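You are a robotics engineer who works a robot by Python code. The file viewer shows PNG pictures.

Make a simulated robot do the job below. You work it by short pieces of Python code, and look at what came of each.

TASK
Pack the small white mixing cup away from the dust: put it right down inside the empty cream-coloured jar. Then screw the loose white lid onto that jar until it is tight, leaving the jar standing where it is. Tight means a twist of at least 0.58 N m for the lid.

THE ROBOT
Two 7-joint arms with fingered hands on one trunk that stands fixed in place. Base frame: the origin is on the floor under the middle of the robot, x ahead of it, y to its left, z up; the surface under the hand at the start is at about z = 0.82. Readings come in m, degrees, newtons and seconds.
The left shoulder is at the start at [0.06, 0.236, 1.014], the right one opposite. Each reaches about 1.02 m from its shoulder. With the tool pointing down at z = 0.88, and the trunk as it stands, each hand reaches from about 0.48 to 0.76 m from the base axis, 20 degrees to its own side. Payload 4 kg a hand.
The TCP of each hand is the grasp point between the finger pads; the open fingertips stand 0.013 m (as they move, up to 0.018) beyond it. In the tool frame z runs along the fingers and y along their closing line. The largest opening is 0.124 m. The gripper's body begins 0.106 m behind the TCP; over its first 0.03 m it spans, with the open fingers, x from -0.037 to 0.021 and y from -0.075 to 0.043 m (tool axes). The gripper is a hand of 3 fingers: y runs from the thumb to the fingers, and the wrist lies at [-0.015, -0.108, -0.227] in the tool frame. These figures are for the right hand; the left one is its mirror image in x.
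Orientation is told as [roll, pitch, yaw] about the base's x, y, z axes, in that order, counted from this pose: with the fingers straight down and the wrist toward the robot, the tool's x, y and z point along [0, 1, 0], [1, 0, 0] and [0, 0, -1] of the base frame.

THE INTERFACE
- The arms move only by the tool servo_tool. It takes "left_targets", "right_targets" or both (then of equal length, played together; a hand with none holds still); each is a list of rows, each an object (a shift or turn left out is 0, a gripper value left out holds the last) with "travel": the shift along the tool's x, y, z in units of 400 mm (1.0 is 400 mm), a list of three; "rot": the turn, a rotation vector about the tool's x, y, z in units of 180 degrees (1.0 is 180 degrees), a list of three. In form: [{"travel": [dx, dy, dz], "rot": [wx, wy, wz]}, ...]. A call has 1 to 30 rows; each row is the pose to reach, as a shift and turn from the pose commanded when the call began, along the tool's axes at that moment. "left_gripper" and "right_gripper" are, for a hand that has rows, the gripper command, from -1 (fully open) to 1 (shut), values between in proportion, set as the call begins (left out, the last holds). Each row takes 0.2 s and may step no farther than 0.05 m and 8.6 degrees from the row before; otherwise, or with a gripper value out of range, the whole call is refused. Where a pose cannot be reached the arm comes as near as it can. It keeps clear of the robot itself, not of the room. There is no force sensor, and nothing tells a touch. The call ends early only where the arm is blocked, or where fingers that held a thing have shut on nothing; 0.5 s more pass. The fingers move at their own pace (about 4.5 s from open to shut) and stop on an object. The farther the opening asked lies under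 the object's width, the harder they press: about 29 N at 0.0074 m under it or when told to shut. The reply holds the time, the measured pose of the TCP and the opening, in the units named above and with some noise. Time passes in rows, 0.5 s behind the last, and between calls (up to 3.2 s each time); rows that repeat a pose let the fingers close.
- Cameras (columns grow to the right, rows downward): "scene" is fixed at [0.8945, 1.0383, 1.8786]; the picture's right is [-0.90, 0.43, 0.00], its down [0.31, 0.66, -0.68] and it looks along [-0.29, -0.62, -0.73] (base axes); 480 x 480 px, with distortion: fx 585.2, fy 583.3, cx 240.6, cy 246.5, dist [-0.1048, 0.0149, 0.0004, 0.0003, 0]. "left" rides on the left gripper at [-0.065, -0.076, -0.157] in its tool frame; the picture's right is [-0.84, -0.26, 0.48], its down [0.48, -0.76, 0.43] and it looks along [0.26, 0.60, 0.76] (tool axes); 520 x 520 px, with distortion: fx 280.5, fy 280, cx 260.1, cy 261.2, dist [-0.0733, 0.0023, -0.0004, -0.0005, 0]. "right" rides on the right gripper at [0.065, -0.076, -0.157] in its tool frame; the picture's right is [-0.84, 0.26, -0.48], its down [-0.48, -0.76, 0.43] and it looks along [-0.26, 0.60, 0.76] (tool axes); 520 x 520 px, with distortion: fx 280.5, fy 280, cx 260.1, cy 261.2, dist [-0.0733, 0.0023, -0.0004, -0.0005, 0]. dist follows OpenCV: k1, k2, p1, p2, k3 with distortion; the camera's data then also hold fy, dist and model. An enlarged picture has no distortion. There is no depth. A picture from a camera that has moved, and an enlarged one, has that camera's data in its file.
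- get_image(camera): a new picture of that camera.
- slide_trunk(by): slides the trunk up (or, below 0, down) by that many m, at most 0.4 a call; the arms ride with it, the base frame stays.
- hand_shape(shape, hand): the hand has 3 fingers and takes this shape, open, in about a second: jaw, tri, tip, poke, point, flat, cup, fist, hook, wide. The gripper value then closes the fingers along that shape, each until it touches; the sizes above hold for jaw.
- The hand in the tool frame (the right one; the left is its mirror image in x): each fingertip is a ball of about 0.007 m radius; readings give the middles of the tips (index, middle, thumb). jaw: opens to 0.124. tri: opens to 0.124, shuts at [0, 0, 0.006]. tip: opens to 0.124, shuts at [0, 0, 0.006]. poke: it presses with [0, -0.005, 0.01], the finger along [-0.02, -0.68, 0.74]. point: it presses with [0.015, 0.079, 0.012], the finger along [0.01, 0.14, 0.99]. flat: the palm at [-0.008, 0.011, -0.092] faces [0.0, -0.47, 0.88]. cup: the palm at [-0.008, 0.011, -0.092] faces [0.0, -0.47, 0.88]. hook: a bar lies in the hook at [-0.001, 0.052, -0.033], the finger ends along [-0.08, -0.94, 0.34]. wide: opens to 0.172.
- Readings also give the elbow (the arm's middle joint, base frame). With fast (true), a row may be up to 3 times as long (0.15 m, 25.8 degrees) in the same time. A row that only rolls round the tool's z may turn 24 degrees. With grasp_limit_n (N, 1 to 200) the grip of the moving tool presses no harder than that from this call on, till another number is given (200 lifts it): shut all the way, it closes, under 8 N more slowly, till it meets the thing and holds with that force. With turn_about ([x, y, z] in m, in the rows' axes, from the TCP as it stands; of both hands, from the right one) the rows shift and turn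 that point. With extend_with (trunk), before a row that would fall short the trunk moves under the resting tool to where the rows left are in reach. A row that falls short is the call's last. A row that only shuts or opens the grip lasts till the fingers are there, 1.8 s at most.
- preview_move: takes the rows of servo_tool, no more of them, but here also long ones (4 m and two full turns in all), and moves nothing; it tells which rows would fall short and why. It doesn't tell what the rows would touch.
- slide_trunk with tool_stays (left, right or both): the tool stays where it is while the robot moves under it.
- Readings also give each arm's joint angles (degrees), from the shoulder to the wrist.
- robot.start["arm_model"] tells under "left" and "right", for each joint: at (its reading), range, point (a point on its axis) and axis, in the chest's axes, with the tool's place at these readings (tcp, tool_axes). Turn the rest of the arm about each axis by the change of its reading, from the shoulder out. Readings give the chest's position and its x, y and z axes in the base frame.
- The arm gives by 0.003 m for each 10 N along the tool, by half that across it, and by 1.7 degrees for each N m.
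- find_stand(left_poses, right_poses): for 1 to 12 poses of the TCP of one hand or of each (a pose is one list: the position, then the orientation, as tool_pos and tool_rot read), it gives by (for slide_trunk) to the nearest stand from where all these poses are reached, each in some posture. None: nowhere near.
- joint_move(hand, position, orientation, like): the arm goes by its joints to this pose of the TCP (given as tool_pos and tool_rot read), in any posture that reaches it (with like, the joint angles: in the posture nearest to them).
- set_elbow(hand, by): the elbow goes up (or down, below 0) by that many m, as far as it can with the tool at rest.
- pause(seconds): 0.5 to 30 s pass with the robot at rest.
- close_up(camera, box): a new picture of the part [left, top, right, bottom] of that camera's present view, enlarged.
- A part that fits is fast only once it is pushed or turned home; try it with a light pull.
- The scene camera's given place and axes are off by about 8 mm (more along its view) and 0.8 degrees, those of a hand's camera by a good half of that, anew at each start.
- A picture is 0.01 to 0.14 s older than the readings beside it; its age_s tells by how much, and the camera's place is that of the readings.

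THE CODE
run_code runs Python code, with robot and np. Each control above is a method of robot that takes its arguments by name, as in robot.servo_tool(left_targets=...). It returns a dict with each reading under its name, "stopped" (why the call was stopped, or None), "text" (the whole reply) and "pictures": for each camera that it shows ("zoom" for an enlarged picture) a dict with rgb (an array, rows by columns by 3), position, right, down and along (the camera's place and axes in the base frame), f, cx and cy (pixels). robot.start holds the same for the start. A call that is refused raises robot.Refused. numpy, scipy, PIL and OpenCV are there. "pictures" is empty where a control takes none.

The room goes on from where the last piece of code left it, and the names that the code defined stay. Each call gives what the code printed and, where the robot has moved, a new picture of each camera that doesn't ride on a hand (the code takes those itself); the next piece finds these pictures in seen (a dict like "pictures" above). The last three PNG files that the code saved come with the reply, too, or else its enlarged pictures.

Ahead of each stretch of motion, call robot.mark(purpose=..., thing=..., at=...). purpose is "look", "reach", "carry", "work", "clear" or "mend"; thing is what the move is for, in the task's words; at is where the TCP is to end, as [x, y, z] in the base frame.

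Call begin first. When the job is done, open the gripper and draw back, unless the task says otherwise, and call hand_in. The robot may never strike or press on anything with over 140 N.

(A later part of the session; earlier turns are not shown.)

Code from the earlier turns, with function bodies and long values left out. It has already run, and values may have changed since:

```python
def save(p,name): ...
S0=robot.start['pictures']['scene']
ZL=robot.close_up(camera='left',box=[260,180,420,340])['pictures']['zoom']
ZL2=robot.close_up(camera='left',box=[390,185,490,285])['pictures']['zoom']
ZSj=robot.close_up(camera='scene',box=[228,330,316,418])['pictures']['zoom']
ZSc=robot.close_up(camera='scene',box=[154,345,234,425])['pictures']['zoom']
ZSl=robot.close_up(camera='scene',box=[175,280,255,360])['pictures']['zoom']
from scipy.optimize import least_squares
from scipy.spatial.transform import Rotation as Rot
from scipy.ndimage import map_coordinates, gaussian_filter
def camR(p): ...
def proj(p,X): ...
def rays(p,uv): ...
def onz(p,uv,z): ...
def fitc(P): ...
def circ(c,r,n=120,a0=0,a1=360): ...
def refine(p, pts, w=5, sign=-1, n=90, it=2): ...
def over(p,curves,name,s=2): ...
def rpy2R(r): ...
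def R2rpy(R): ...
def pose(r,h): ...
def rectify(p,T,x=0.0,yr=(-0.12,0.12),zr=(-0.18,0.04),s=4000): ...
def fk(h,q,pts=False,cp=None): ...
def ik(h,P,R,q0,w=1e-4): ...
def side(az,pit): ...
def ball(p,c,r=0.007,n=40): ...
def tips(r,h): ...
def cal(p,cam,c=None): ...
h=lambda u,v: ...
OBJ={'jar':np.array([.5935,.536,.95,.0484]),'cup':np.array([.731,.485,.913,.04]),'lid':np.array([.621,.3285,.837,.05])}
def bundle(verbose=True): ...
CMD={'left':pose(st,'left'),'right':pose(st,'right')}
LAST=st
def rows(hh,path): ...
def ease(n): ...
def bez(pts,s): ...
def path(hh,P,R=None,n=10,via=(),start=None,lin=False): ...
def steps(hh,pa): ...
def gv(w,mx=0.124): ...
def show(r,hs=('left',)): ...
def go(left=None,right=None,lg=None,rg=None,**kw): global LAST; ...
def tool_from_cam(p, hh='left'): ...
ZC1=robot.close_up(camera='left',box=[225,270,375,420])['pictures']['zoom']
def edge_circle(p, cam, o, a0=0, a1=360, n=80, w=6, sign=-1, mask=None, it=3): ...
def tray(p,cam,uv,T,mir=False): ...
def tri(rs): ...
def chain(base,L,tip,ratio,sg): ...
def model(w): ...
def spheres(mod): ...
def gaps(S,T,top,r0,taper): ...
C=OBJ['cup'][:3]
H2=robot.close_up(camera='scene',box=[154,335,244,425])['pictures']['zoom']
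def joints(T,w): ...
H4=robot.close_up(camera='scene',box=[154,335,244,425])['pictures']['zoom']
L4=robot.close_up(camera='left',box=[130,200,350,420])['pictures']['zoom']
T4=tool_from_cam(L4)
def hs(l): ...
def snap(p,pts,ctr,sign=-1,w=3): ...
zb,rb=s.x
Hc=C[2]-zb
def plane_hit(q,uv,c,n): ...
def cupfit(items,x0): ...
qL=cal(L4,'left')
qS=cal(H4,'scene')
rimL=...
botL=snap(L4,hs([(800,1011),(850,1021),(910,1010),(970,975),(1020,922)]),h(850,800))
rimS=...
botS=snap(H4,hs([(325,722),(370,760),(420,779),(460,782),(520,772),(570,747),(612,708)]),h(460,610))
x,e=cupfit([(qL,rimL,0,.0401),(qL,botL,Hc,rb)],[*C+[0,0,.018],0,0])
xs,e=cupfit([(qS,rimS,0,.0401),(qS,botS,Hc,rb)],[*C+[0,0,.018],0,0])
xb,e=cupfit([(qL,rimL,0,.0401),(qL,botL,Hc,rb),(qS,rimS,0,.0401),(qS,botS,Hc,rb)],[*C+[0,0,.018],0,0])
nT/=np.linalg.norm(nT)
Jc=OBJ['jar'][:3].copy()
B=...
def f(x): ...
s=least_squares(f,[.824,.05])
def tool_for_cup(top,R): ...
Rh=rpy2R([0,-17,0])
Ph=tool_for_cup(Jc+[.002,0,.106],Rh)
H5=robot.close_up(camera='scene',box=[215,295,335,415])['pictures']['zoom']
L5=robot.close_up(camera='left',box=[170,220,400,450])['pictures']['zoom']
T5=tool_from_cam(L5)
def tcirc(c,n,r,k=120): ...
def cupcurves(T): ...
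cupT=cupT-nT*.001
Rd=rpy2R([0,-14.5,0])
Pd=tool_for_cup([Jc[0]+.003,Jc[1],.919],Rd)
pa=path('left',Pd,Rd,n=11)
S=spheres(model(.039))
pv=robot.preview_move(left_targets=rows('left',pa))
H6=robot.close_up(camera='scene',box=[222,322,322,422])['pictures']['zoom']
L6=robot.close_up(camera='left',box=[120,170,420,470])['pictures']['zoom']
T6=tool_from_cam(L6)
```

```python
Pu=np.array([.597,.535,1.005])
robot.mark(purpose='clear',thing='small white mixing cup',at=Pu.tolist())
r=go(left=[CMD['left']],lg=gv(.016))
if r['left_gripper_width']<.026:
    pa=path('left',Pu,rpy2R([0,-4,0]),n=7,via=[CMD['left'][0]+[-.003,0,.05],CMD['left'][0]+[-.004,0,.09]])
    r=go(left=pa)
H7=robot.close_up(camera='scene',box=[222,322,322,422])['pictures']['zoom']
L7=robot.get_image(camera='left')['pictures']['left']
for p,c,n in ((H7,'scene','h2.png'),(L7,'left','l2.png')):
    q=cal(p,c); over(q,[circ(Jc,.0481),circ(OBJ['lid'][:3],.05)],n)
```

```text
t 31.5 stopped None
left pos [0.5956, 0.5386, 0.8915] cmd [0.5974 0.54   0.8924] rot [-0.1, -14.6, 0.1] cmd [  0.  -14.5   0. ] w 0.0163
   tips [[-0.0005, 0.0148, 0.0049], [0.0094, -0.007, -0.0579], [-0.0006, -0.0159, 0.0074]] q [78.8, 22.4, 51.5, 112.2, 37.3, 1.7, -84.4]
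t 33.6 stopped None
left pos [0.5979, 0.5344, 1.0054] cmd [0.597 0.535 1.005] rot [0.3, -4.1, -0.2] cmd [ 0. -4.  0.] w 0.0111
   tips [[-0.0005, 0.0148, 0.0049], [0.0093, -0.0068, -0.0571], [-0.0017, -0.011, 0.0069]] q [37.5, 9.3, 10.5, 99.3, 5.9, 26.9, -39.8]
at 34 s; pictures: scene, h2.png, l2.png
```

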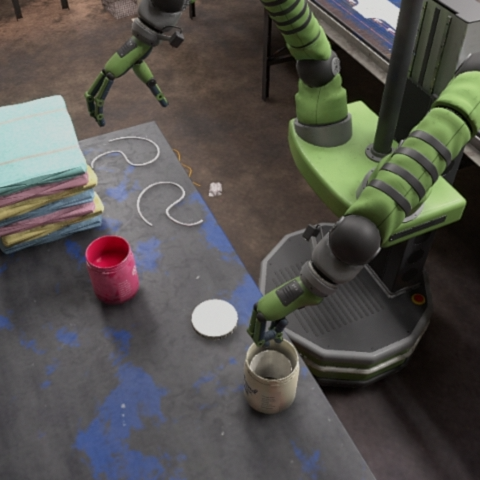

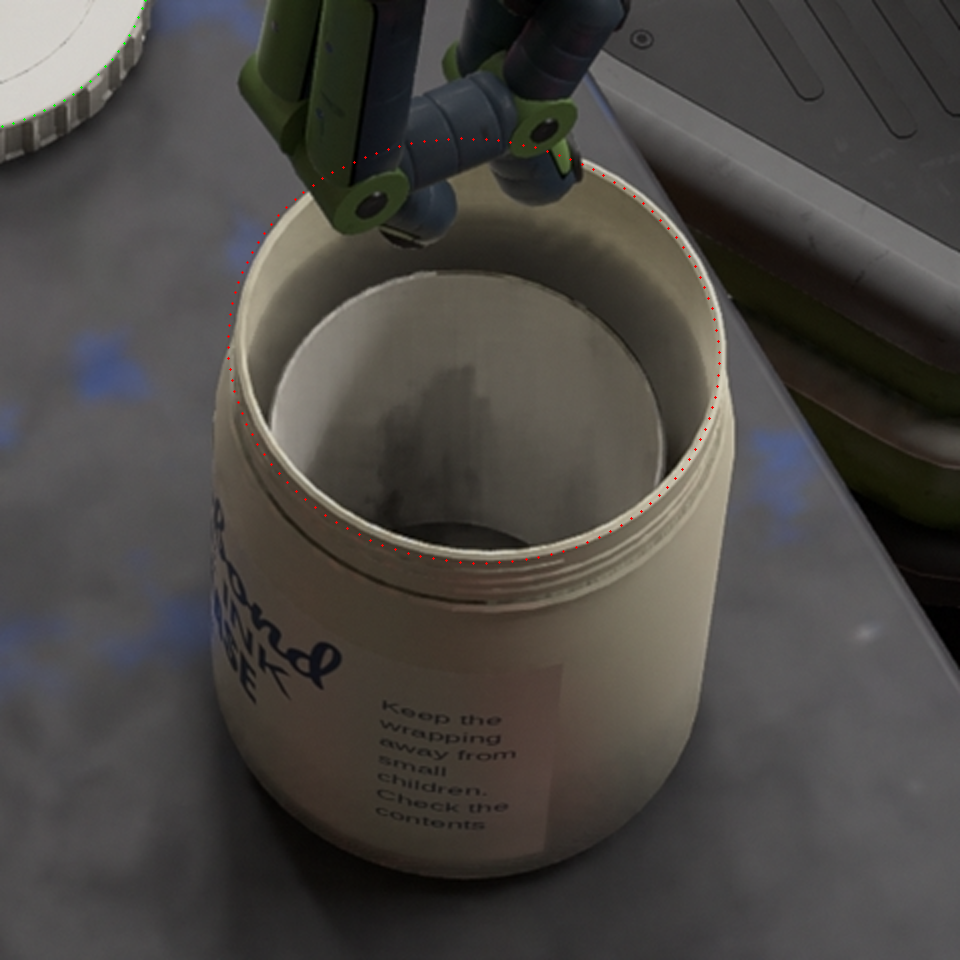

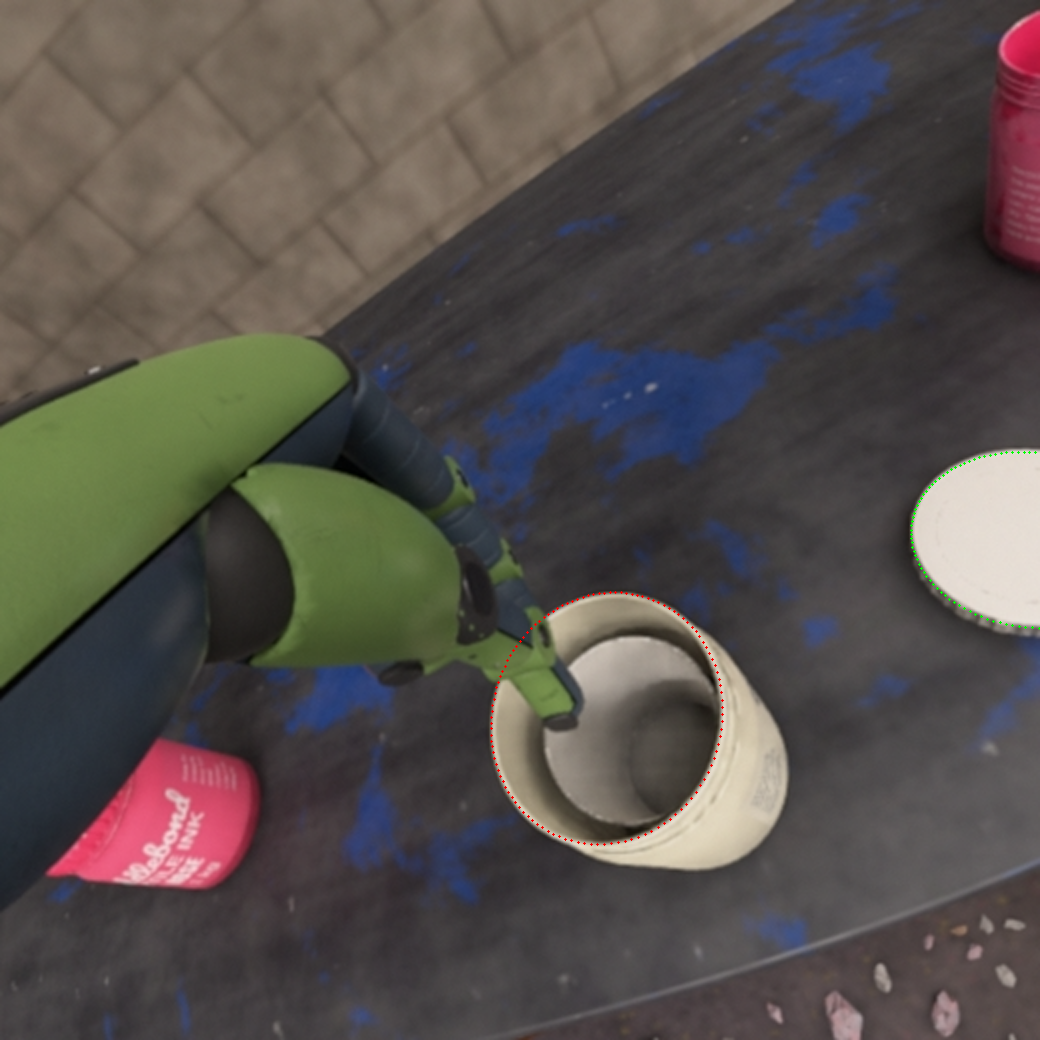

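```python
ZJ7=robot.close_up(camera='left',box=[235,285,385,435])['pictures']['zoom']
uvS,oS=edge_circle(H7,'scene',[Jc[0]-.001,Jc[1],Jc[2],.0481],w=4,mask=lambda e:not(150<e[0]<300 and e[1]<110)); print('jar scene',oS,len(uvS))
uvL,oL=edge_circle(ZJ7,'left',[Jc[0]-.001,Jc[1],Jc[2],.0481],w=7,mask=lambda e:not(e[0]<150 and e[1]<200) and e[0]+e[1]<620); print('jar left',oL,len(uvL))
cs=hs([(272,420),(295,350),(350,297),(430,272),(510,277),(585,310),(640,370),(666,440)])
cl=hs([(545,735),(558,680),(590,648),(635,636),(680,648),(712,682),(555,778),(585,812),(620,824)])
def f(x): return np.concatenate([np.linalg.norm(onz(q,uv,x[2])[:,:2]-x[:2],axis=1)-.0401 for q,uv in ((cal(H7,'scene'),cs),(cal(L7,'left'),cl))])
s=least_squares(f,[.6,.538,.915]); print('cup rim',s.x,np.abs(s.fun).max())
Lc=OBJ['lid'][:3].copy()
B=[(cal(ZSl,'scene'),hs([(430,715),(485,718),(535,712),(625,681),(668,655)])),(cal(ZL2,'left'),hs([(1478-960,785),(1540-960,777),(1358-960,776),(1658-960,732),(1250-960,738)]))]
for z in (.820,.822,.824): print(z,[np.mean(np.linalg.norm(onz(q,uv,z)[:,:2]-Lc[:2],axis=1)) for q,uv in B])
print('ribs',np.linalg.norm(onz(cal(ZL2,'left'),hs([(1812-960,502),(1121-960,540)]),.833)[:,:2]-Lc[:2],axis=1))
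Y=lambda y:rpy2R([0,0,y])
J2=np.array([oS[0],oS[1],.95])
for y1,y2 in ((90,170),(120,170),(150,170)):
    seq=[(Lc+[0,.1,.15],Y(y1/2)),(Lc+[0,0,.05],Y(y1)),(Lc,Y(y1)),(Lc+[0,.03,.14],Y(y1)),(J2+[0,0,.03],Y(y2)),(J2,Y(y2))]+[(J2,Y(y)) for y in range(y2-20,-151,-20)]
    print(y1,y2,robot.preview_move(left_targets=rows('left',seq))['text'])
```

```text
jar scene [0.5987 0.538  0.9489 0.0481] 59
jar left [0.5989 0.5376 0.9489 0.0484] 44
cup rim [0.6013 0.5385 0.9145] 0.0016493626335300285
0.82 [np.float64(0.04910902060869332), np.float64(0.04950683675188766)]
0.822 [np.float64(0.05032475371222617), np.float64(0.050365745244992856)]
0.824 [np.float64(0.05154643698970525), np.float64(0.051229411686633586)]
ribs [0.051  0.0514]
90 170 left hand would fall short: row 22 (row 22: joint 6 at its end (1 is at the shoulder); short by 0.001 m and 11.0 degrees; the last pose is in reach with the trunk moved by 0.05 m; with extend_with the robot looks for a place from which the rows are in reach)
left fingertips at the last pose, as now bent (base frame): [[0.585, 0.53, 0.945], [0.608, 0.533, 1.007], [0.606, 0.545, 0.943]]
120 170 left hand would fall short: row 22 (row 22: joint 6 at its end (1 is at the shoulder); short by 0.002 m and 10.0 degrees; the last pose is in reach with the trunk moved by 0.05 m; with extend_with the robot looks for a place from which the rows are in reach)
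left fingertips at the last pose, as now bent (base frame): [[0.585, 0.53, 0.945], [0.608, 0.533, 1.007], [0.606, 0.545, 0.943]]
150 170 left hand would fall short: row 22 (row 22: joint 6 at its end (1 is at the shoulder); short by 0.001 m and 11.0 degrees; the last pose is in reach with the trunk moved by 0.05 m; with extend_with the robot looks for a place from which the rows are in reach)
left fingertips at the last pose, as now bent (base frame): [[0.585, 0.53, 0.945], [0.608, 0.533, 1.007], [0.606, 0.545, 0.943]]
at 34 s; pictures: scene, 054_zoom.png
```

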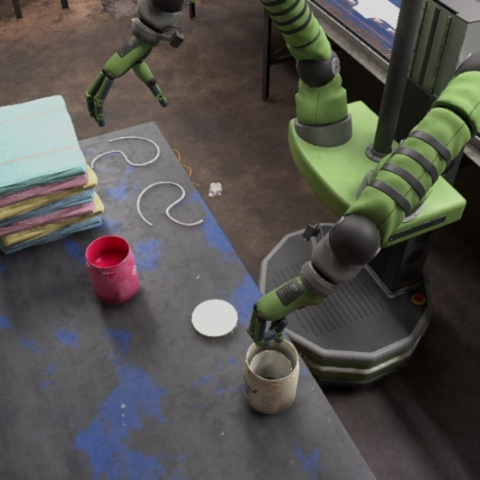

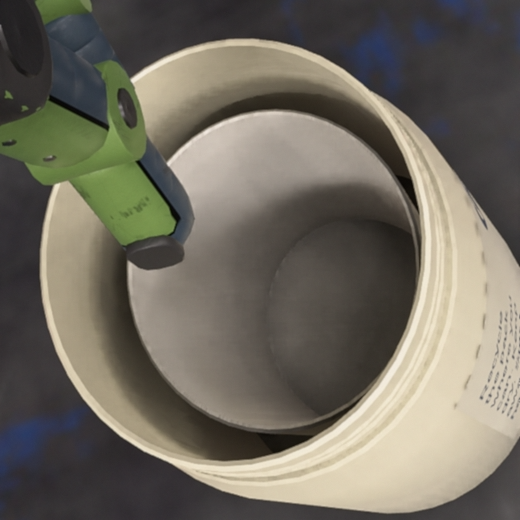

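```python
Jc=np.array([.5988,.5379,.9489])
print('table edge',onz(cal(L7,'left'),hs([(520,1035),(800,948),(1030,866)]),.82))
Rs=side(60,10); GR=np.array([Jc[0],Jc[1],.88])-Rs[:,2]*.001
WR=np.array([.44,.25,.925])
Lh=np.array([Lc[0],Lc[1],.872])
n=17
pl=path('left',Lh,Y(80),n=n,via=[[.615,.42,1.03],[Lc[0],Lc[1],.98]])
pr=path('right',WR,Rs,n=n,via=[[.56,-.01,1.05],[.42,.10,.94]])
print(steps('left',pl),steps('right',pr))
def body(hh,q):
    P,R,Jp=fk(hh,q,True); m=np.array([1 if hh=='right' else -1,1,1]); t=lambda v:P+R@(np.array(v)*m)
    segs=[(Jp[1],Jp[3],.06),(Jp[3],Jp[5],.055),(Jp[5],t([-.015,-.06,-.16]),.05),(t([-.015,-.06,-.16]),t([0,.03,-.1]),.025),(t([0,.04,-.1]),t([0,.08,-.05]),.015),(t([0,.08,-.05]),t([0,.069,.005]),.012),(t([0,-.022,-.11]),t([0,-.069,.002]),.01),(t([.065,-.076,-.157]),t([.07,-.09,-.175]),.022)]
    return np.array([[*(a*(1-s)+b*s),r] for a,b,r in segs for s in np.linspace(0,1,10)])
def clearance(pl,pr,ql=None,qr=None):
    ql=np.array(LAST['left_joint angles']) if ql is None else ql; qr=np.array(LAST['right_joint angles']) if qr is None else qr
    for a,b in zip(pl,pr):
        ql=ik('left',*a,ql)[0]; qr=ik('right',*b,qr)[0]; A=body('left',ql); B=body('right',qr)
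        D=np.linalg.norm(A[:,None,:3]-B[None,:,:3],axis=2)-A[:,None,3]-B[None,:,3]; i,j=np.unravel_index(D.argmin(),D.shape)
        dj=[np.min(np.maximum(np.linalg.norm(X[:,:2]-Jc[:2],axis=1)-.053,X[:,2]-.95)-X[:,3]) for X in (A,B)]
        print(round(D.min(),3),i//10,j//10,'jar',np.round(dj,3),'low R',round((B[:,2]-B[:,3]).min(),3),np.round(qr))
    return ql,qr
ql,qr=clearance(pl,pr)
print(robot.preview_move(left_targets=rows('left',pl),right_targets=rows('right',pr))['text'])
print('red',onz(cal(S0,'scene'),[(108,252)],.949))
```

```text
table edge [[0.5015 0.6762 0.82  ]
 [0.5043 0.5215 0.82  ]
 [0.5031 0.4169 0.82  ]]
(np.float64(0.02097293751991311), np.float64(6.236477787549757)) (np.float64(0.03713172171079721), np.float64(6.591290709320425))
0.351 0 0 jar [0.04  0.384] low R 0.953 [-31.  29.   6.  73. -44.  61.  47.]
0.351 0 0 jar [0.042 0.395] low R 0.953 [-31.  26.   6.  80. -44.  56.  52.]
0.334 7 7 jar [0.044 0.408] low R 0.953 [-31.  22.   5.  89. -45.  49.  58.]
0.31 7 7 jar [0.045 0.42 ] low R 0.953 [-31.  19.   3.  98. -48.  42.  66.]
0.288 7 7 jar [0.047 0.432] low R 0.953 [-33.  16.   1. 107. -53.  34.  78.]
0.269 7 7 jar [0.044 0.442] low R 0.953 [-36.  13.  -2. 116. -65.  27.  96.]
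0.257 7 7 jar [0.049 0.436] low R 0.953 [-38.  12.  -3. 124. -86.  22. 124.]
0.241 1 7 jar [0.058 0.423] low R 0.953 [ -34.   13.    2.  131. -112.   25.  157.]
0.224 1 7 jar [0.065 0.408] low R 0.953 [  -2.   20.   41.  137. -125.   41.  171.]
0.209 7 5 jar [0.066 0.391] low R 0.953 [  14.   40.   65.  141. -131.   65.  171.]
0.182 6 5 jar [0.07  0.372] low R 0.947 [  15.   59.   70.  143. -141.   84.  171.]
0.155 6 5 jar [0.071 0.353] low R 0.935 [  13.   72.   70.  143. -151.   96.  171.]
0.136 6 5 jar [0.072 0.333] low R 0.927 [  10.   82.   69.  142. -161.  103.  171.]
0.123 6 5 jar [0.071 0.312] low R 0.923 [   7.   87.   69.  139. -163.  106.  171.]
0.115 6 5 jar [0.07  0.293] low R 0.917 [   5.   90.   70.  136. -163.  107.  171.]
0.103 0 1 jar [0.068 0.277] low R 0.914 [   3.   92.   70.  133. -163.  107.  171.]
0.093 0 1 jar [0.067 0.266] low R 0.912 [   2.   93.   71.  131. -163.  107.  171.]
every row is in reach
left fingertips at the last pose, as now bent (base frame): [[0.632, 0.346, 0.866], [0.619, 0.326, 0.928], [0.629, 0.32, 0.864]]
right fingertips at the last pose, as now bent (base frame): [[0.503, 0.222, 0.934], [0.501, 0.219, 0.917], [0.381, 0.287, 0.926]]
red [[0.8002 0.1532 0.949 ]]
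at 34 s; pictures: scene
```

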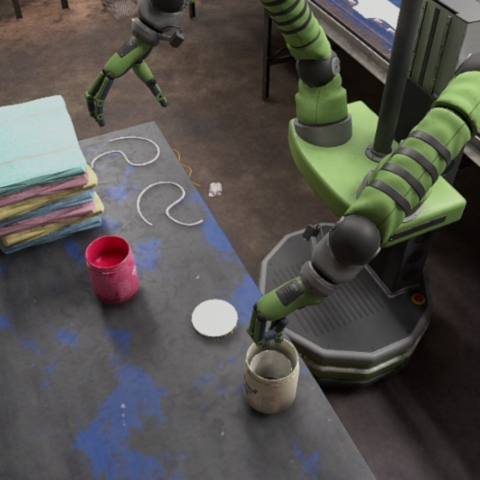

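```python
qr0=np.array(LAST['right_joint angles'])
qG=ik('right',GR,Rs,np.array([-50,89,14,58,38,-52,33.]))[0]; print(qG)
q=qG
for d in (.05,.1,.15,.2,.25,.3):
    q=ik('right',GR-Rs[:,2]*d,Rs,q)[0]; print(d,GR-Rs[:,2]*d,np.round(q))
    if d==.2: qP=q
for s in np.linspace(0,1,11):
    q=qr0+(qP-qr0)*s; P,R=fk('right',q); print(round(s,1),P,np.round(R2rpy(R)),np.round(q))
print(robot.preview_move(right_targets=rows('right',pr+[(GR-Rs[:,2]*d,Rs) for d in (.2,.15,.1,.05,0)]))['text'])
pj=[fk('right',qr0+(qP-qr0)*s) for s in ease(20)]
print(robot.preview_move(right_targets=rows('right',pj+[(GR-Rs[:,2]*d,Rs) for d in (.15,.1,.05,0)]))['text'])
```

```text
[-51.6889  90.9747  15.1524  54.2408  43.5511 -56.1277  28.7248]
0.05 [0.5737 0.4944 0.8889] [-50.  83.  15.  71.  41. -63.  36.]
0.1 [0.5491 0.4518 0.8975] [-49.  77.  15.  85.  39. -68.  41.]
0.15 [0.5244 0.4091 0.9062] [-48.  71.  15.  97.  38. -73.  45.]
0.2 [0.4998 0.3665 0.9149] [-47.  66.  15. 107.  37. -77.  49.]
0.25 [0.4752 0.3238 0.9236] [-46.  62.  16. 117.  37. -81.  52.]
0.3 [0.4506 0.2812 0.9323] [-45.  58.  16. 126.  38. -85.  55.]
0.0 [0.6671 0.0167 1.1899] [-0. -0.  0.] [-32.  32.   7.  67. -44.  65.  44.]
0.1 [0.6556 0.1226 1.1483] [11. -1.  9.] [-33.  35.   7.  71. -36.  51.  44.]
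0.2 [0.6299 0.2181 1.1167] [23. -2. 15.] [-35.  39.   8.  75. -28.  37.  45.]
0.3 [0.5983 0.2985 1.0942] [35. -3. 17.] [-36.  42.   9.  79. -19.  23.  45.]
0.4 [0.5685 0.3616 1.0777] [47. -4. 17.] [-38.  46.  10.  83. -11.   8.  46.]
0.5 [0.5452 0.4063 1.0623] [58. -4. 13.] [-39.  49.  11.  87.  -3.  -6.  46.]
0.6 [0.5301 0.4328 1.0435] [67. -2.  7.] [-41.  52.  12.  91.   5. -20.  47.]
0.7 [0.5218 0.4412 1.0184] [74. -1. -0.] [-42.  56.  13.  95.  13. -34.  47.]
0.8 [0.5167 0.4321 0.9864] [78.  1. -9.] [-44.  59.  14.  99.  21. -49.  48.]
0.9 [0.5107 0.4064 0.9503] [ 80.   2. -20.] [-45.  63.  14. 103.  29. -63.  48.]
1.0 [0.4998 0.3665 0.9149] [ 80.  -0. -30.] [-47.  66.  15. 107.  37. -77.  49.]
every row is in reach
right fingertips at the last pose, as now bent (base frame): [[0.661, 0.509, 0.89], [0.659, 0.506, 0.873], [0.539, 0.574, 0.882]]
every row is in reach
right fingertips at the last pose, as now bent (base frame): [[0.661, 0.509, 0.89], [0.659, 0.506, 0.873], [0.539, 0.574, 0.882]]
at 34 s; pictures: scene
```

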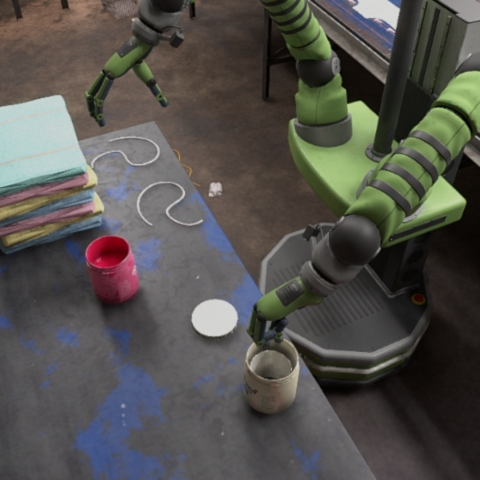

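```python
WR=np.array([.47,.25,.92]); RW=side(52,12)
qW=ik('right',WR,RW,qP)[0]; print(qW)
ss=np.linspace(0,1,13)
def f(qc):
    Q=[bez([qr0,qc,qW],s) for s in ss]; T=[fk('right',q) for q in Q]
    return np.concatenate([np.r_[(b[0]-a[0])*10,Rot.from_matrix(a[1].T@b[1]).as_rotvec()*1.2] for a,b in zip(T,T[1:])]+[(qc-(qr0+qW)/2)*np.array([.002,.002,.004,.002,.006,.001,.006])])
qc=least_squares(f,(qr0+qW)/2).x; print(qc)
n=18
pr=[fk('right',bez([qr0,qc,qW],s)) for s in ease(n)]; pr[-1]=(WR,RW)
for (P,R),s in zip(pr,ease(n)): print(P,np.round(R2rpy(R)),np.round(bez([qr0,qc,qW],s)))
pl=path('left',Lh,Y(80),n=n,via=[[.615,.42,1.03],[Lc[0],Lc[1],.98]])
print(steps('left',pl),steps('right',pr))
ql,qr=clearance(pl,pr)
print(robot.preview_move(left_targets=rows('left',pl),right_targets=rows('right',pr))['text'])
print(robot.preview_move(right_targets=rows('right',pr+[(GR-Rs[:,2]*d,Rs) for d in (.2,.15,.1,.05,0)]))['text'])
```

```text
[-45.2617  58.18    15.9024 125.565   44.9852 -87.4876  54.8959]
[-47.4195   3.3013 -34.1449 137.7724   2.3111  -7.8984  43.8077]
[0.6616 0.0215 1.1797] [ 2. -0.  1.] [-33.  31.   5.  71. -41.  62.  44.]
[0.6533 0.0285 1.1649] [4. 0. 3.] [-34.  29.   2.  76. -38.  56.  44.]
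[0.6422 0.0382 1.1464] [8. 0. 4.] [-35.  27.  -1.  81. -34.  50.  44.]
[0.629  0.051  1.1259] [14.  0.  5.] [-36.  25.  -4.  88. -29.  42.  44.]
[0.6146 0.0673 1.1057] [20. -0.  5.] [-38.  23.  -7.  94. -24.  33.  44.]
[0.6004 0.0866 1.0876] [28. -0.  4.] [-39.  22.  -9. 101. -18.  23.  45.]
[0.5879 0.1076 1.0724] [35. -1.  2.] [-41.  22. -11. 107. -12.  13.  45.]
[0.5782 0.1286 1.0598] [43. -1. -1.] [-42.  23. -12. 112.  -5.   2.  46.]
[0.571  0.1484 1.0485] [50. -2. -5.] [-43.  24. -11. 117.   1.  -9.  47.]
[0.5655 0.1662 1.0371] [56. -2. -9.] [-44.  27. -10. 121.   8. -21.  47.]
[0.56   0.182  1.0244] [ 62.  -2. -14.] [-45.  30.  -8. 124.  14. -32.  48.]
[0.5528 0.1964 1.0099] [ 66.  -2. -19.] [-45.  34.  -5. 126.  20. -43.  49.]
[0.5428 0.2095 0.9938] [ 70.  -2. -23.] [-45.  38.  -2. 127.  26. -53.  51.]
[0.5296 0.2214 0.9767] [ 73.  -2. -27.] [-45.  43.   2. 127.  31. -62.  52.]
[0.514  0.2318 0.9595] [ 75.  -1. -31.] [-46.  47.   6. 127.  36. -71.  53.]
[0.4974 0.2401 0.9434] [ 76.  -1. -34.] [-45.  52.  10. 127.  40. -78.  54.]
[0.482  0.2462 0.9299] [ 77.  -0. -36.] [-45.  55.  13. 126.  43. -83.  54.]
[0.47 0.25 0.92] [ 78.   0. -38.] [-45.  58.  16. 126.  45. -87.  55.]
(np.float64(0.019805750264665162), np.float64(5.877158888707525)) (np.float64(0.030007038326707775), np.float64(8.190372550407973))
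0.351 0 0 jar [0.04 0.38] low R 0.953 [-31.  31.   7.  71. -43.  62.  44.]
0.35 7 7 jar [0.042 0.384] low R 0.953 [-30.  29.   8.  76. -42.  58.  45.]
0.326 7 7 jar [0.044 0.39 ] low R 0.953 [-28.  27.   9.  81. -40.  52.  47.]
0.299 7 7 jar [0.045 0.395] low R 0.953 [-27.  25.   9.  88. -38.  44.  49.]
0.271 7 7 jar [0.047 0.399] low R 0.953 [-25.  23.  10.  94. -35.  35.  53.]
0.245 7 7 jar [0.045 0.384] low R 0.953 [-25.  22.   9. 101. -34.  26.  58.]
0.21 7 6 jar [0.045 0.364] low R 0.953 [-28.  22.   5. 107. -35.  15.  65.]
0.177 7 5 jar [0.054 0.345] low R 0.953 [-40.  23.  -9. 112. -32.   2.  72.]
0.143 7 5 jar [0.061 0.329] low R 0.953 [-52.  25. -22. 117. -20. -10.  70.]
0.117 7 5 jar [0.065 0.31 ] low R 0.953 [-59.  29. -28. 121.  -9. -21.  69.]
0.098 7 5 jar [0.068 0.29 ] low R 0.953 [-63.  33. -30. 124.   1. -30.  69.]
0.087 7 5 jar [0.07  0.273] low R 0.953 [-67.  38. -31. 126.  11. -39.  70.]
0.086 7 5 jar [0.072 0.259] low R 0.953 [-70.  43. -30. 127.  20. -46.  71.]
0.076 6 5 jar [0.072 0.248] low R 0.953 [-72.  47. -28. 127.  28. -52.  73.]
0.07 6 5 jar [0.071 0.242] low R 0.935 [-75.  52. -26. 127.  36. -56.  74.]
0.073 6 5 jar [0.07  0.239] low R 0.915 [-77.  55. -24. 127.  44. -59.  75.]
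0.073 0 1 jar [0.068 0.239] low R 0.9 [-79.  58. -22. 126.  50. -62.  76.]
0.059 0 1 jar [0.067 0.241] low R 0.889 [-80.  60. -21. 126.  54. -63.  76.]
every row is in reach
left fingertips at the last pose, as now bent (base frame): [[0.632, 0.346, 0.866], [0.619, 0.326, 0.928], [0.629, 0.32, 0.864]]
right fingertips at the last pose, as now bent (base frame): [[0.528, 0.213, 0.928], [0.526, 0.211, 0.912], [0.417, 0.295, 0.921]]
every row is in reach
right fingertips at the last pose, as now bent (base frame): [[0.661, 0.509, 0.89], [0.659, 0.506, 0.873], [0.539, 0.574, 0.882]]
at 34 s; pictures: scene
```

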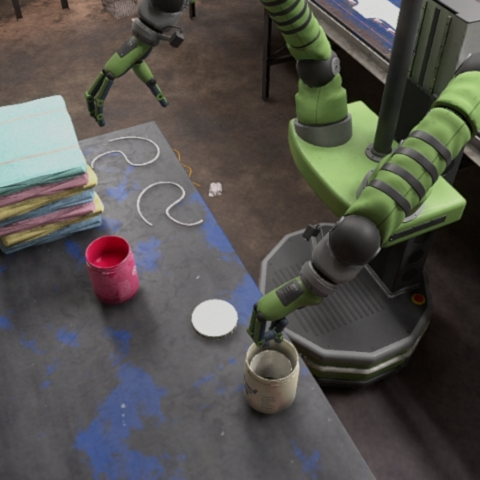

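```python
robot.mark(purpose='reach',thing='loose white lid',at=[Lc[0],Lc[1],.834])
r=robot.hand_shape(shape='jaw',hand='left'); show(r)
r=go(left=pl,right=pr,lg=-1,rg=-1,grasp_limit_n=200)
L8=robot.get_image(camera='left')['pictures']['left']
R8=robot.get_image(camera='right')['pictures']['right']
H8=robot.close_up(camera='scene',box=[160,250,280,370])['pictures']['zoom']
T8=tool_from_cam(L8); print(T8[0],R2rpy(T8[1]))
tp=np.array(LAST['left_fingertips'])@T8[1].T+T8[0]
for p,c,n in ((H8,'scene','h2.png'),(L8,'left','l2.png'),(R8,'right','r2.png')):
    q=cal(p,c); over(q,[circ(Jc,.0481),circ(Lc,.05),np.vstack([ball(q,t) for t in tp])],n)
```

```text
t 34.5 stopped None
left pos [0.5959, 0.5343, 1.0034] cmd [0.597 0.535 1.005] rot [0.3, -4.1, -0.2] cmd [ 0. -4.  0.] w 0.1038
   tips [[-0.0062, 0.0684, 0.0054], [0.0099, 0.059, 0.0075], [-0.0009, -0.0652, 0.0032]] q [37.6, 9.2, 10.6, 99.4, 6.0, 26.9, -39.9]
t 40.0 stopped None
left pos [0.6293, 0.3298, 0.8719] cmd [0.6298 0.3317 0.872 ] rot [-0.1, -0.2, 80.1] cmd [ 0.  0. 80.] w 0.1239
   tips [[-0.0085, 0.0694, 0.005], [0.0089, 0.0682, 0.0051], [0.0001, -0.0689, 0.0026]] q [-12.4, 32.8, -10.7, 103.1, -62.9, 61.0, 123.5]
right pos [0.4702, 0.2508, 0.9214] cmd [0.47 0.25 0.92] rot [78.1, 0.0, -37.9] cmd [ 78.   0. -38.] w 0.124
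   tips [[0.0082, 0.0692, 0.0048], [-0.0092, 0.0692, 0.0055], [-0.0006, -0.0686, 0.0016]] q [-90.7, 63.5, -31.3, 125.8, 54.9, -54.7, 83.2]
[0.6279 0.3325 0.8716] [-0.2929 -0.1564 80.0376]
at 40 s; pictures: scene, h2.png, l2.png, r2.png
```

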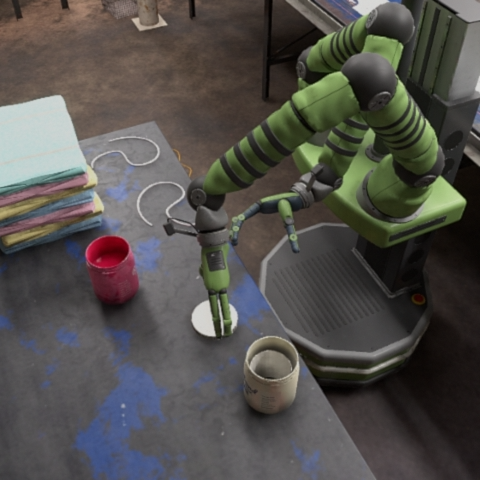

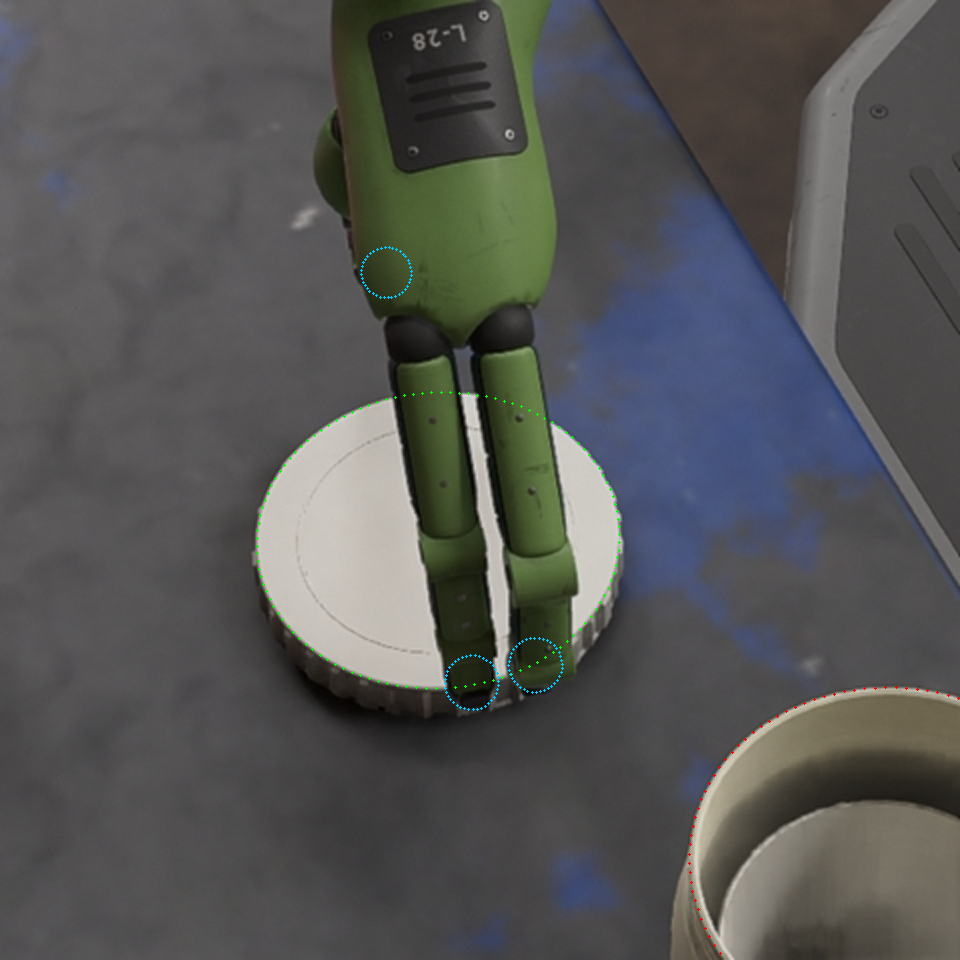

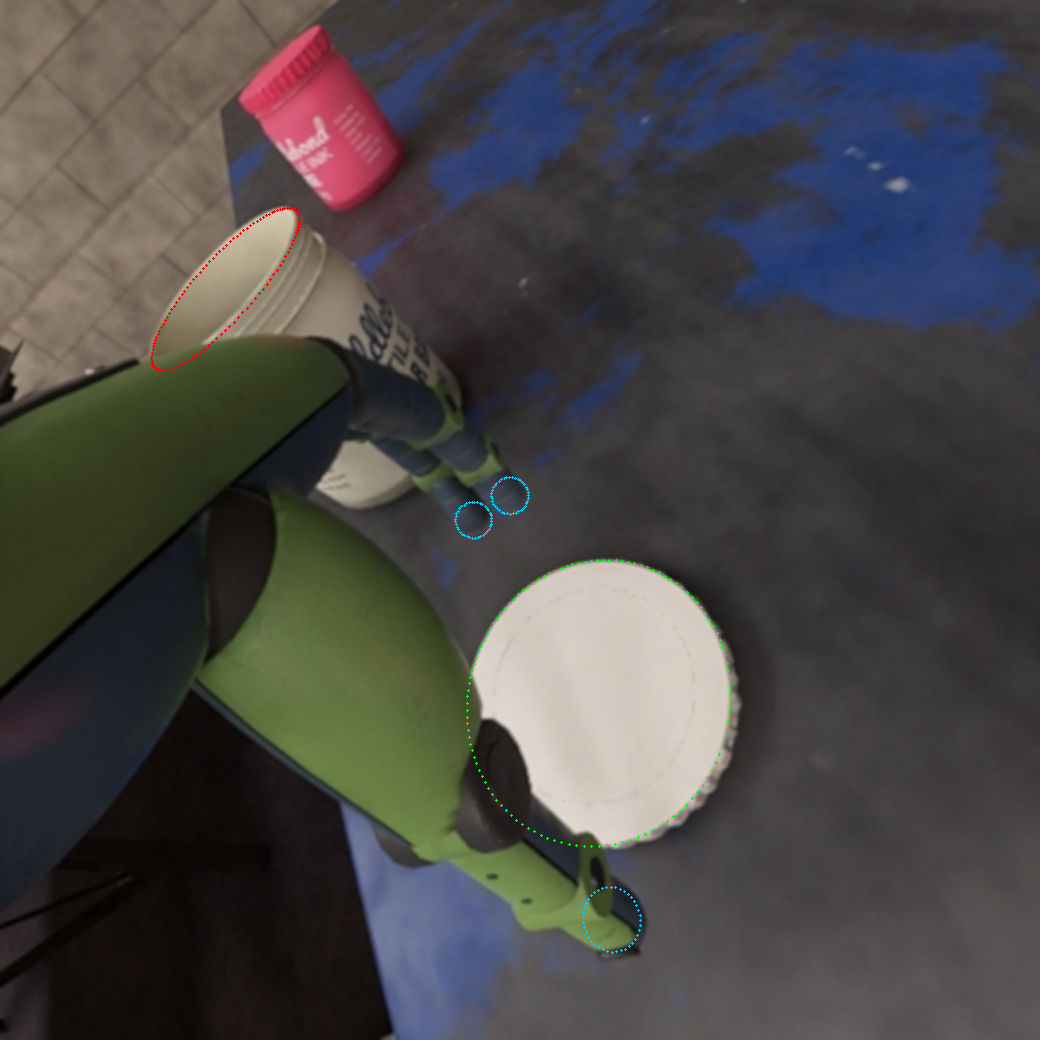

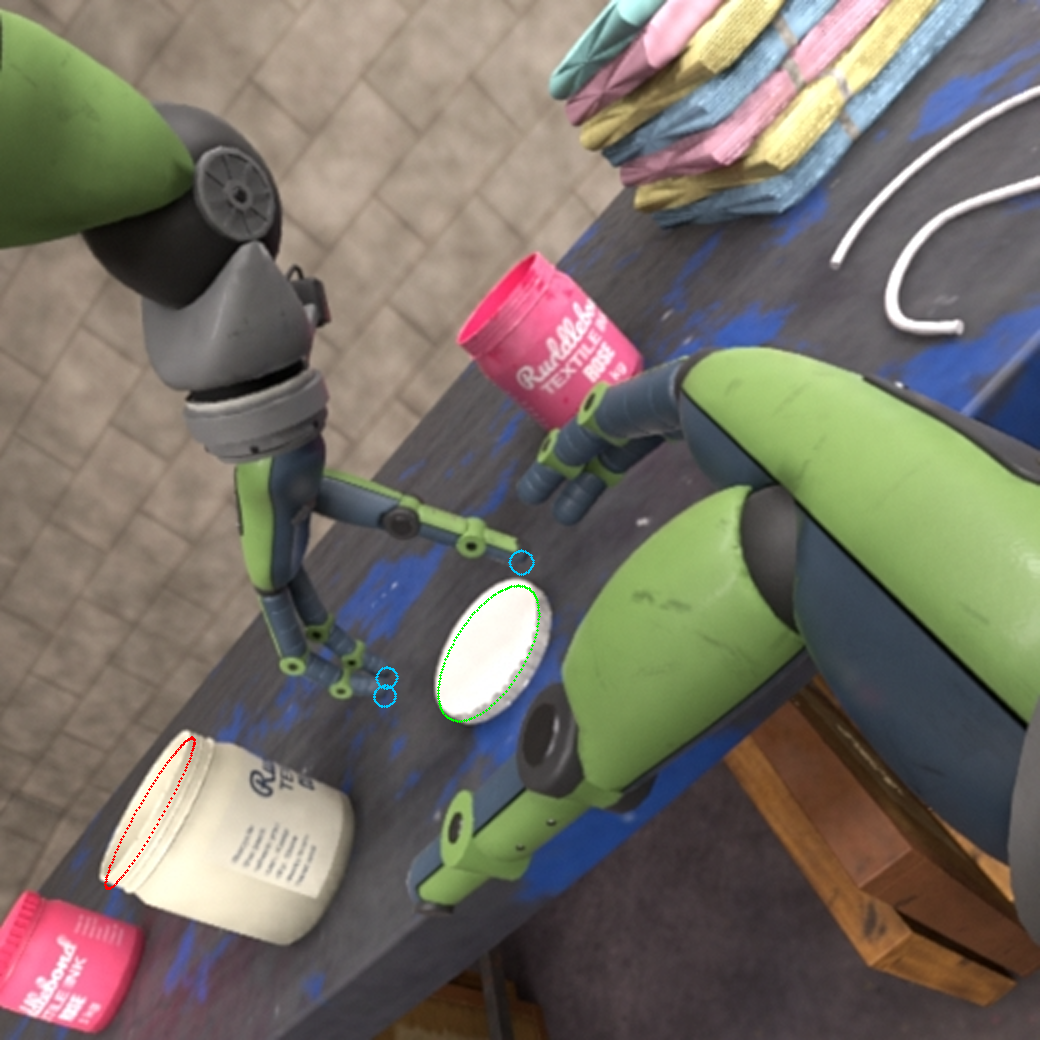

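```python
ZL8=robot.close_up(camera='left',box=[220,270,380,430])['pictures']['zoom']
uv,o=edge_circle(ZL8,'left',[*Lc,.05],w=6,mask=lambda e:e[1]<200 and e[0]<400); print(o,len(uv))
GL=np.array([Lc[0],Lc[1]+.0003,.8345])
r=go(left=path('left',GL,Y(80),n=5),lg=gv(.116))
R9=robot.close_up(camera='right',box=[190,270,300,380])['pictures']['zoom']
L9=robot.close_up(camera='left',box=[190,230,420,480])['pictures']['zoom']
T9=tool_from_cam(L9); print(T9[0],R2rpy(T9[1]))
over(R9,[],'r2.png'); over(cal(L9,'left'),[circ(Lc,.05)],'l2.png')
```

```text
[0.6299 0.3316 0.8358 0.0496] 30
t 41.5 stopped None
left pos [0.6303, 0.3307, 0.833] cmd [0.6298 0.332  0.8345] rot [-0.1, -0.2, 80.1] cmd [ 0.  0. 80.] w 0.1141
   tips [[-0.0079, 0.0648, 0.0051], [0.0091, 0.0655, 0.0052], [-0.0003, -0.0663, 0.0027]] q [-11.7, 36.4, -11.8, 103.9, -64.9, 57.5, 127.1]
[0.6285 0.3325 0.8334] [-0.3251 -0.1111 79.9936]
at 41 s; pictures: scene, r2.png, l2.png
```

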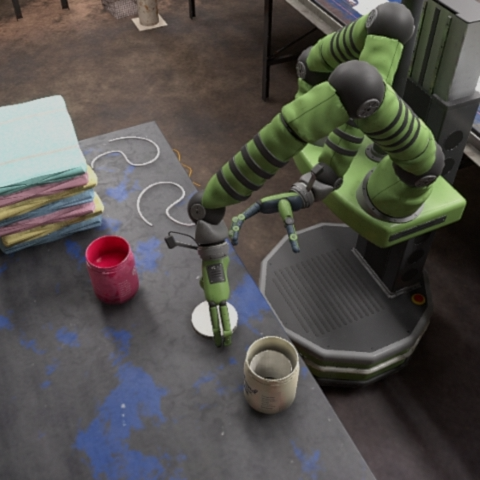

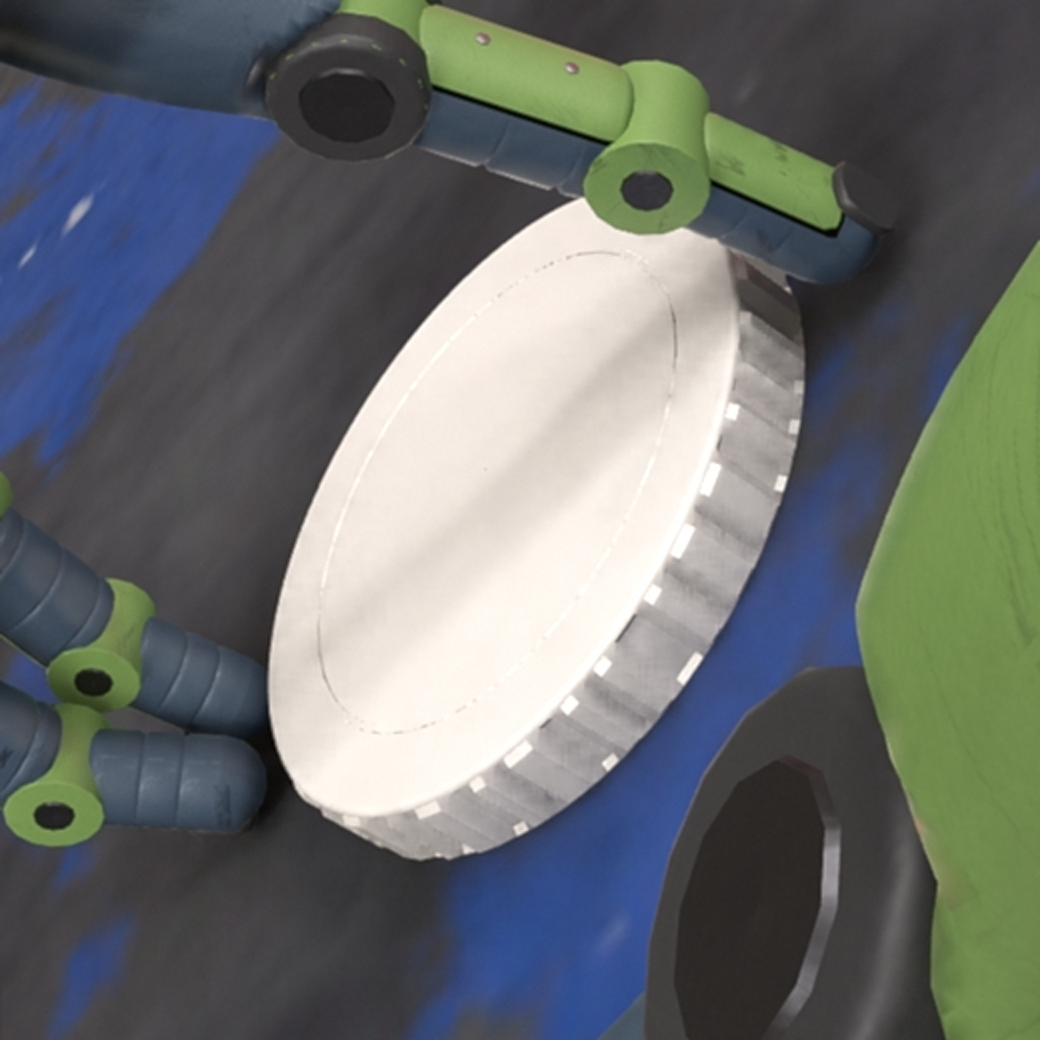

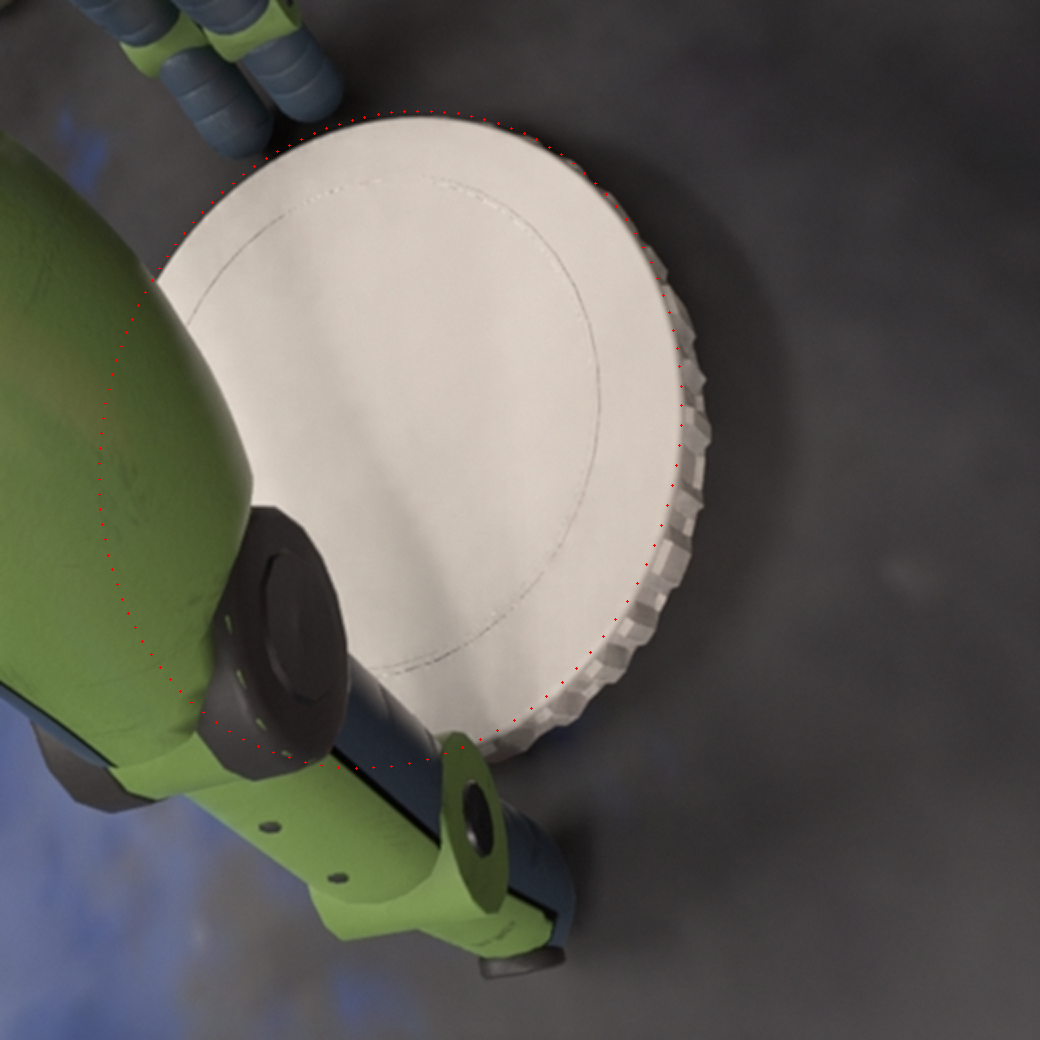

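```python
n=16
Ph=np.array([Jc[0],Jc[1],.978])
pl=path('left',Ph,Y(168),n=n,via=[GL+[0,0,.16],[.625,.36,1.03],[.60,.52,1.01]])
pr=path('right',GR,Rs,n=n,via=[WR+[0,.02,0],GR-Rs[:,2]*.22,GR-Rs[:,2]*.08])
print(steps('left',pl),steps('right',pr))
ql,qr=clearance(pl,pr)
print([round(max(np.linalg.norm(P[:2]-Jc[:2])-.075-.052,P[2]-.014-Jc[2]),3) for P,R in pl])
print(robot.preview_move(left_targets=rows('left',pl),right_targets=rows('right',pr))['text'])
r=go(left=[CMD['left']],lg=1,grasp_limit_n=12)
R9=robot.close_up(camera='right',box=[190,270,300,380])['pictures']['zoom']
L9=robot.close_up(camera='left',box=[190,230,420,480])['pictures']['zoom']
T9=tool_from_cam(L9); print(T9[0],R2rpy(T9[1]))
over(R9,[],'r2.png'); over(cal(L9,'left'),[circ(Lc,.05)],'l2.png')
```

```text
(np.float64(0.027448390947561036), np.float64(7.259570312500009)) (np.float64(0.03305016193065948), np.float64(0.6802396459904644))
0.038 0 1 jar [0.065 0.239] low R 0.888 [-90.  64. -31. 125.  55. -54.  83.]
0.036 0 1 jar [0.062 0.236] low R 0.888 [-90.  64. -31. 125.  55. -54.  83.]
0.033 0 1 jar [0.058 0.229] low R 0.888 [-90.  65. -31. 123.  55. -54.  83.]
0.029 0 1 jar [0.052 0.219] low R 0.887 [-90.  65. -31. 122.  55. -53.  82.]
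0.022 0 1 jar [0.043 0.204] low R 0.885 [-89.  66. -31. 119.  55. -52.  81.]
0.015 0 1 jar [0.04  0.185] low R 0.883 [-89.  68. -31. 115.  56. -51.  79.]
0.005 0 1 jar [0.03  0.162] low R 0.88 [-88.  70. -31. 110.  57. -50.  77.]
-0.003 0 1 jar [0.034 0.135] low R 0.876 [-87.  72. -30. 105.  58. -48.  75.]
-0.009 0 1 jar [0.038 0.107] low R 0.872 [-85.  75. -30.  98.  60. -46.  72.]
-0.012 0 1 jar [0.039 0.079] low R 0.867 [-83.  78. -30.  91.  62. -44.  68.]
-0.013 0 1 jar [0.036 0.053] low R 0.861 [-81.  81. -30.  84.  64. -42.  64.]
-0.009 0 1 jar [0.031 0.032] low R 0.856 [-79.  84. -30.  76.  67. -40.  59.]
-0.003 0 1 jar [0.026 0.016] low R 0.852 [-77.  87. -29.  69.  70. -39.  55.]
0.003 0 1 jar [0.02  0.007] low R 0.848 [-75.  90. -28.  63.  72. -38.  50.]
0.01 0 1 jar [0.015 0.004] low R 0.845 [-73.  92. -28.  58.  74. -37.  47.]
0.016 0 1 jar [0.011 0.   ] low R 0.843 [-72.  93. -27.  54.  75. -37.  44.]
[np.float64(0.081), np.float64(0.08), np.float64(0.078), np.float64(0.073), np.float64(0.064), np.float64(0.051), np.float64(0.033), np.float64(0.038), np.float64(0.043), np.float64(0.043), np.float64(0.04), np.float64(0.036), np.float64(0.03), np.float64(0.024), np.float64(0.019), np.float64(0.015)]
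every row is in reach
left fingertips at the last pose, as now bent (base frame): [[0.536, 0.559, 0.973], [0.532, 0.542, 0.972], [0.663, 0.524, 0.975]]
right fingertips at the last pose, as now bent (base frame): [[0.661, 0.509, 0.89], [0.659, 0.506, 0.873], [0.539, 0.574, 0.882]]
t 43.2 stopped None
left pos [0.6304, 0.3308, 0.8331] cmd [0.6298 0.332  0.8345] rot [-0.1, -0.2, 80.1] cmd [ 0.  0. 80.] w 0.0947
   tips [[-0.0082, 0.0531, 0.0055], [0.0088, 0.056, 0.0041], [0.0012, -0.056, 0.0044]] q [-11.7, 36.4, -11.8, 103.9, -64.9, 57.5, 127.2]
[0.6286 0.3326 0.8335] [-0.3617 -0.1212 80.0136]
at 43 s; pictures: scene, r2.png, l2.png
```

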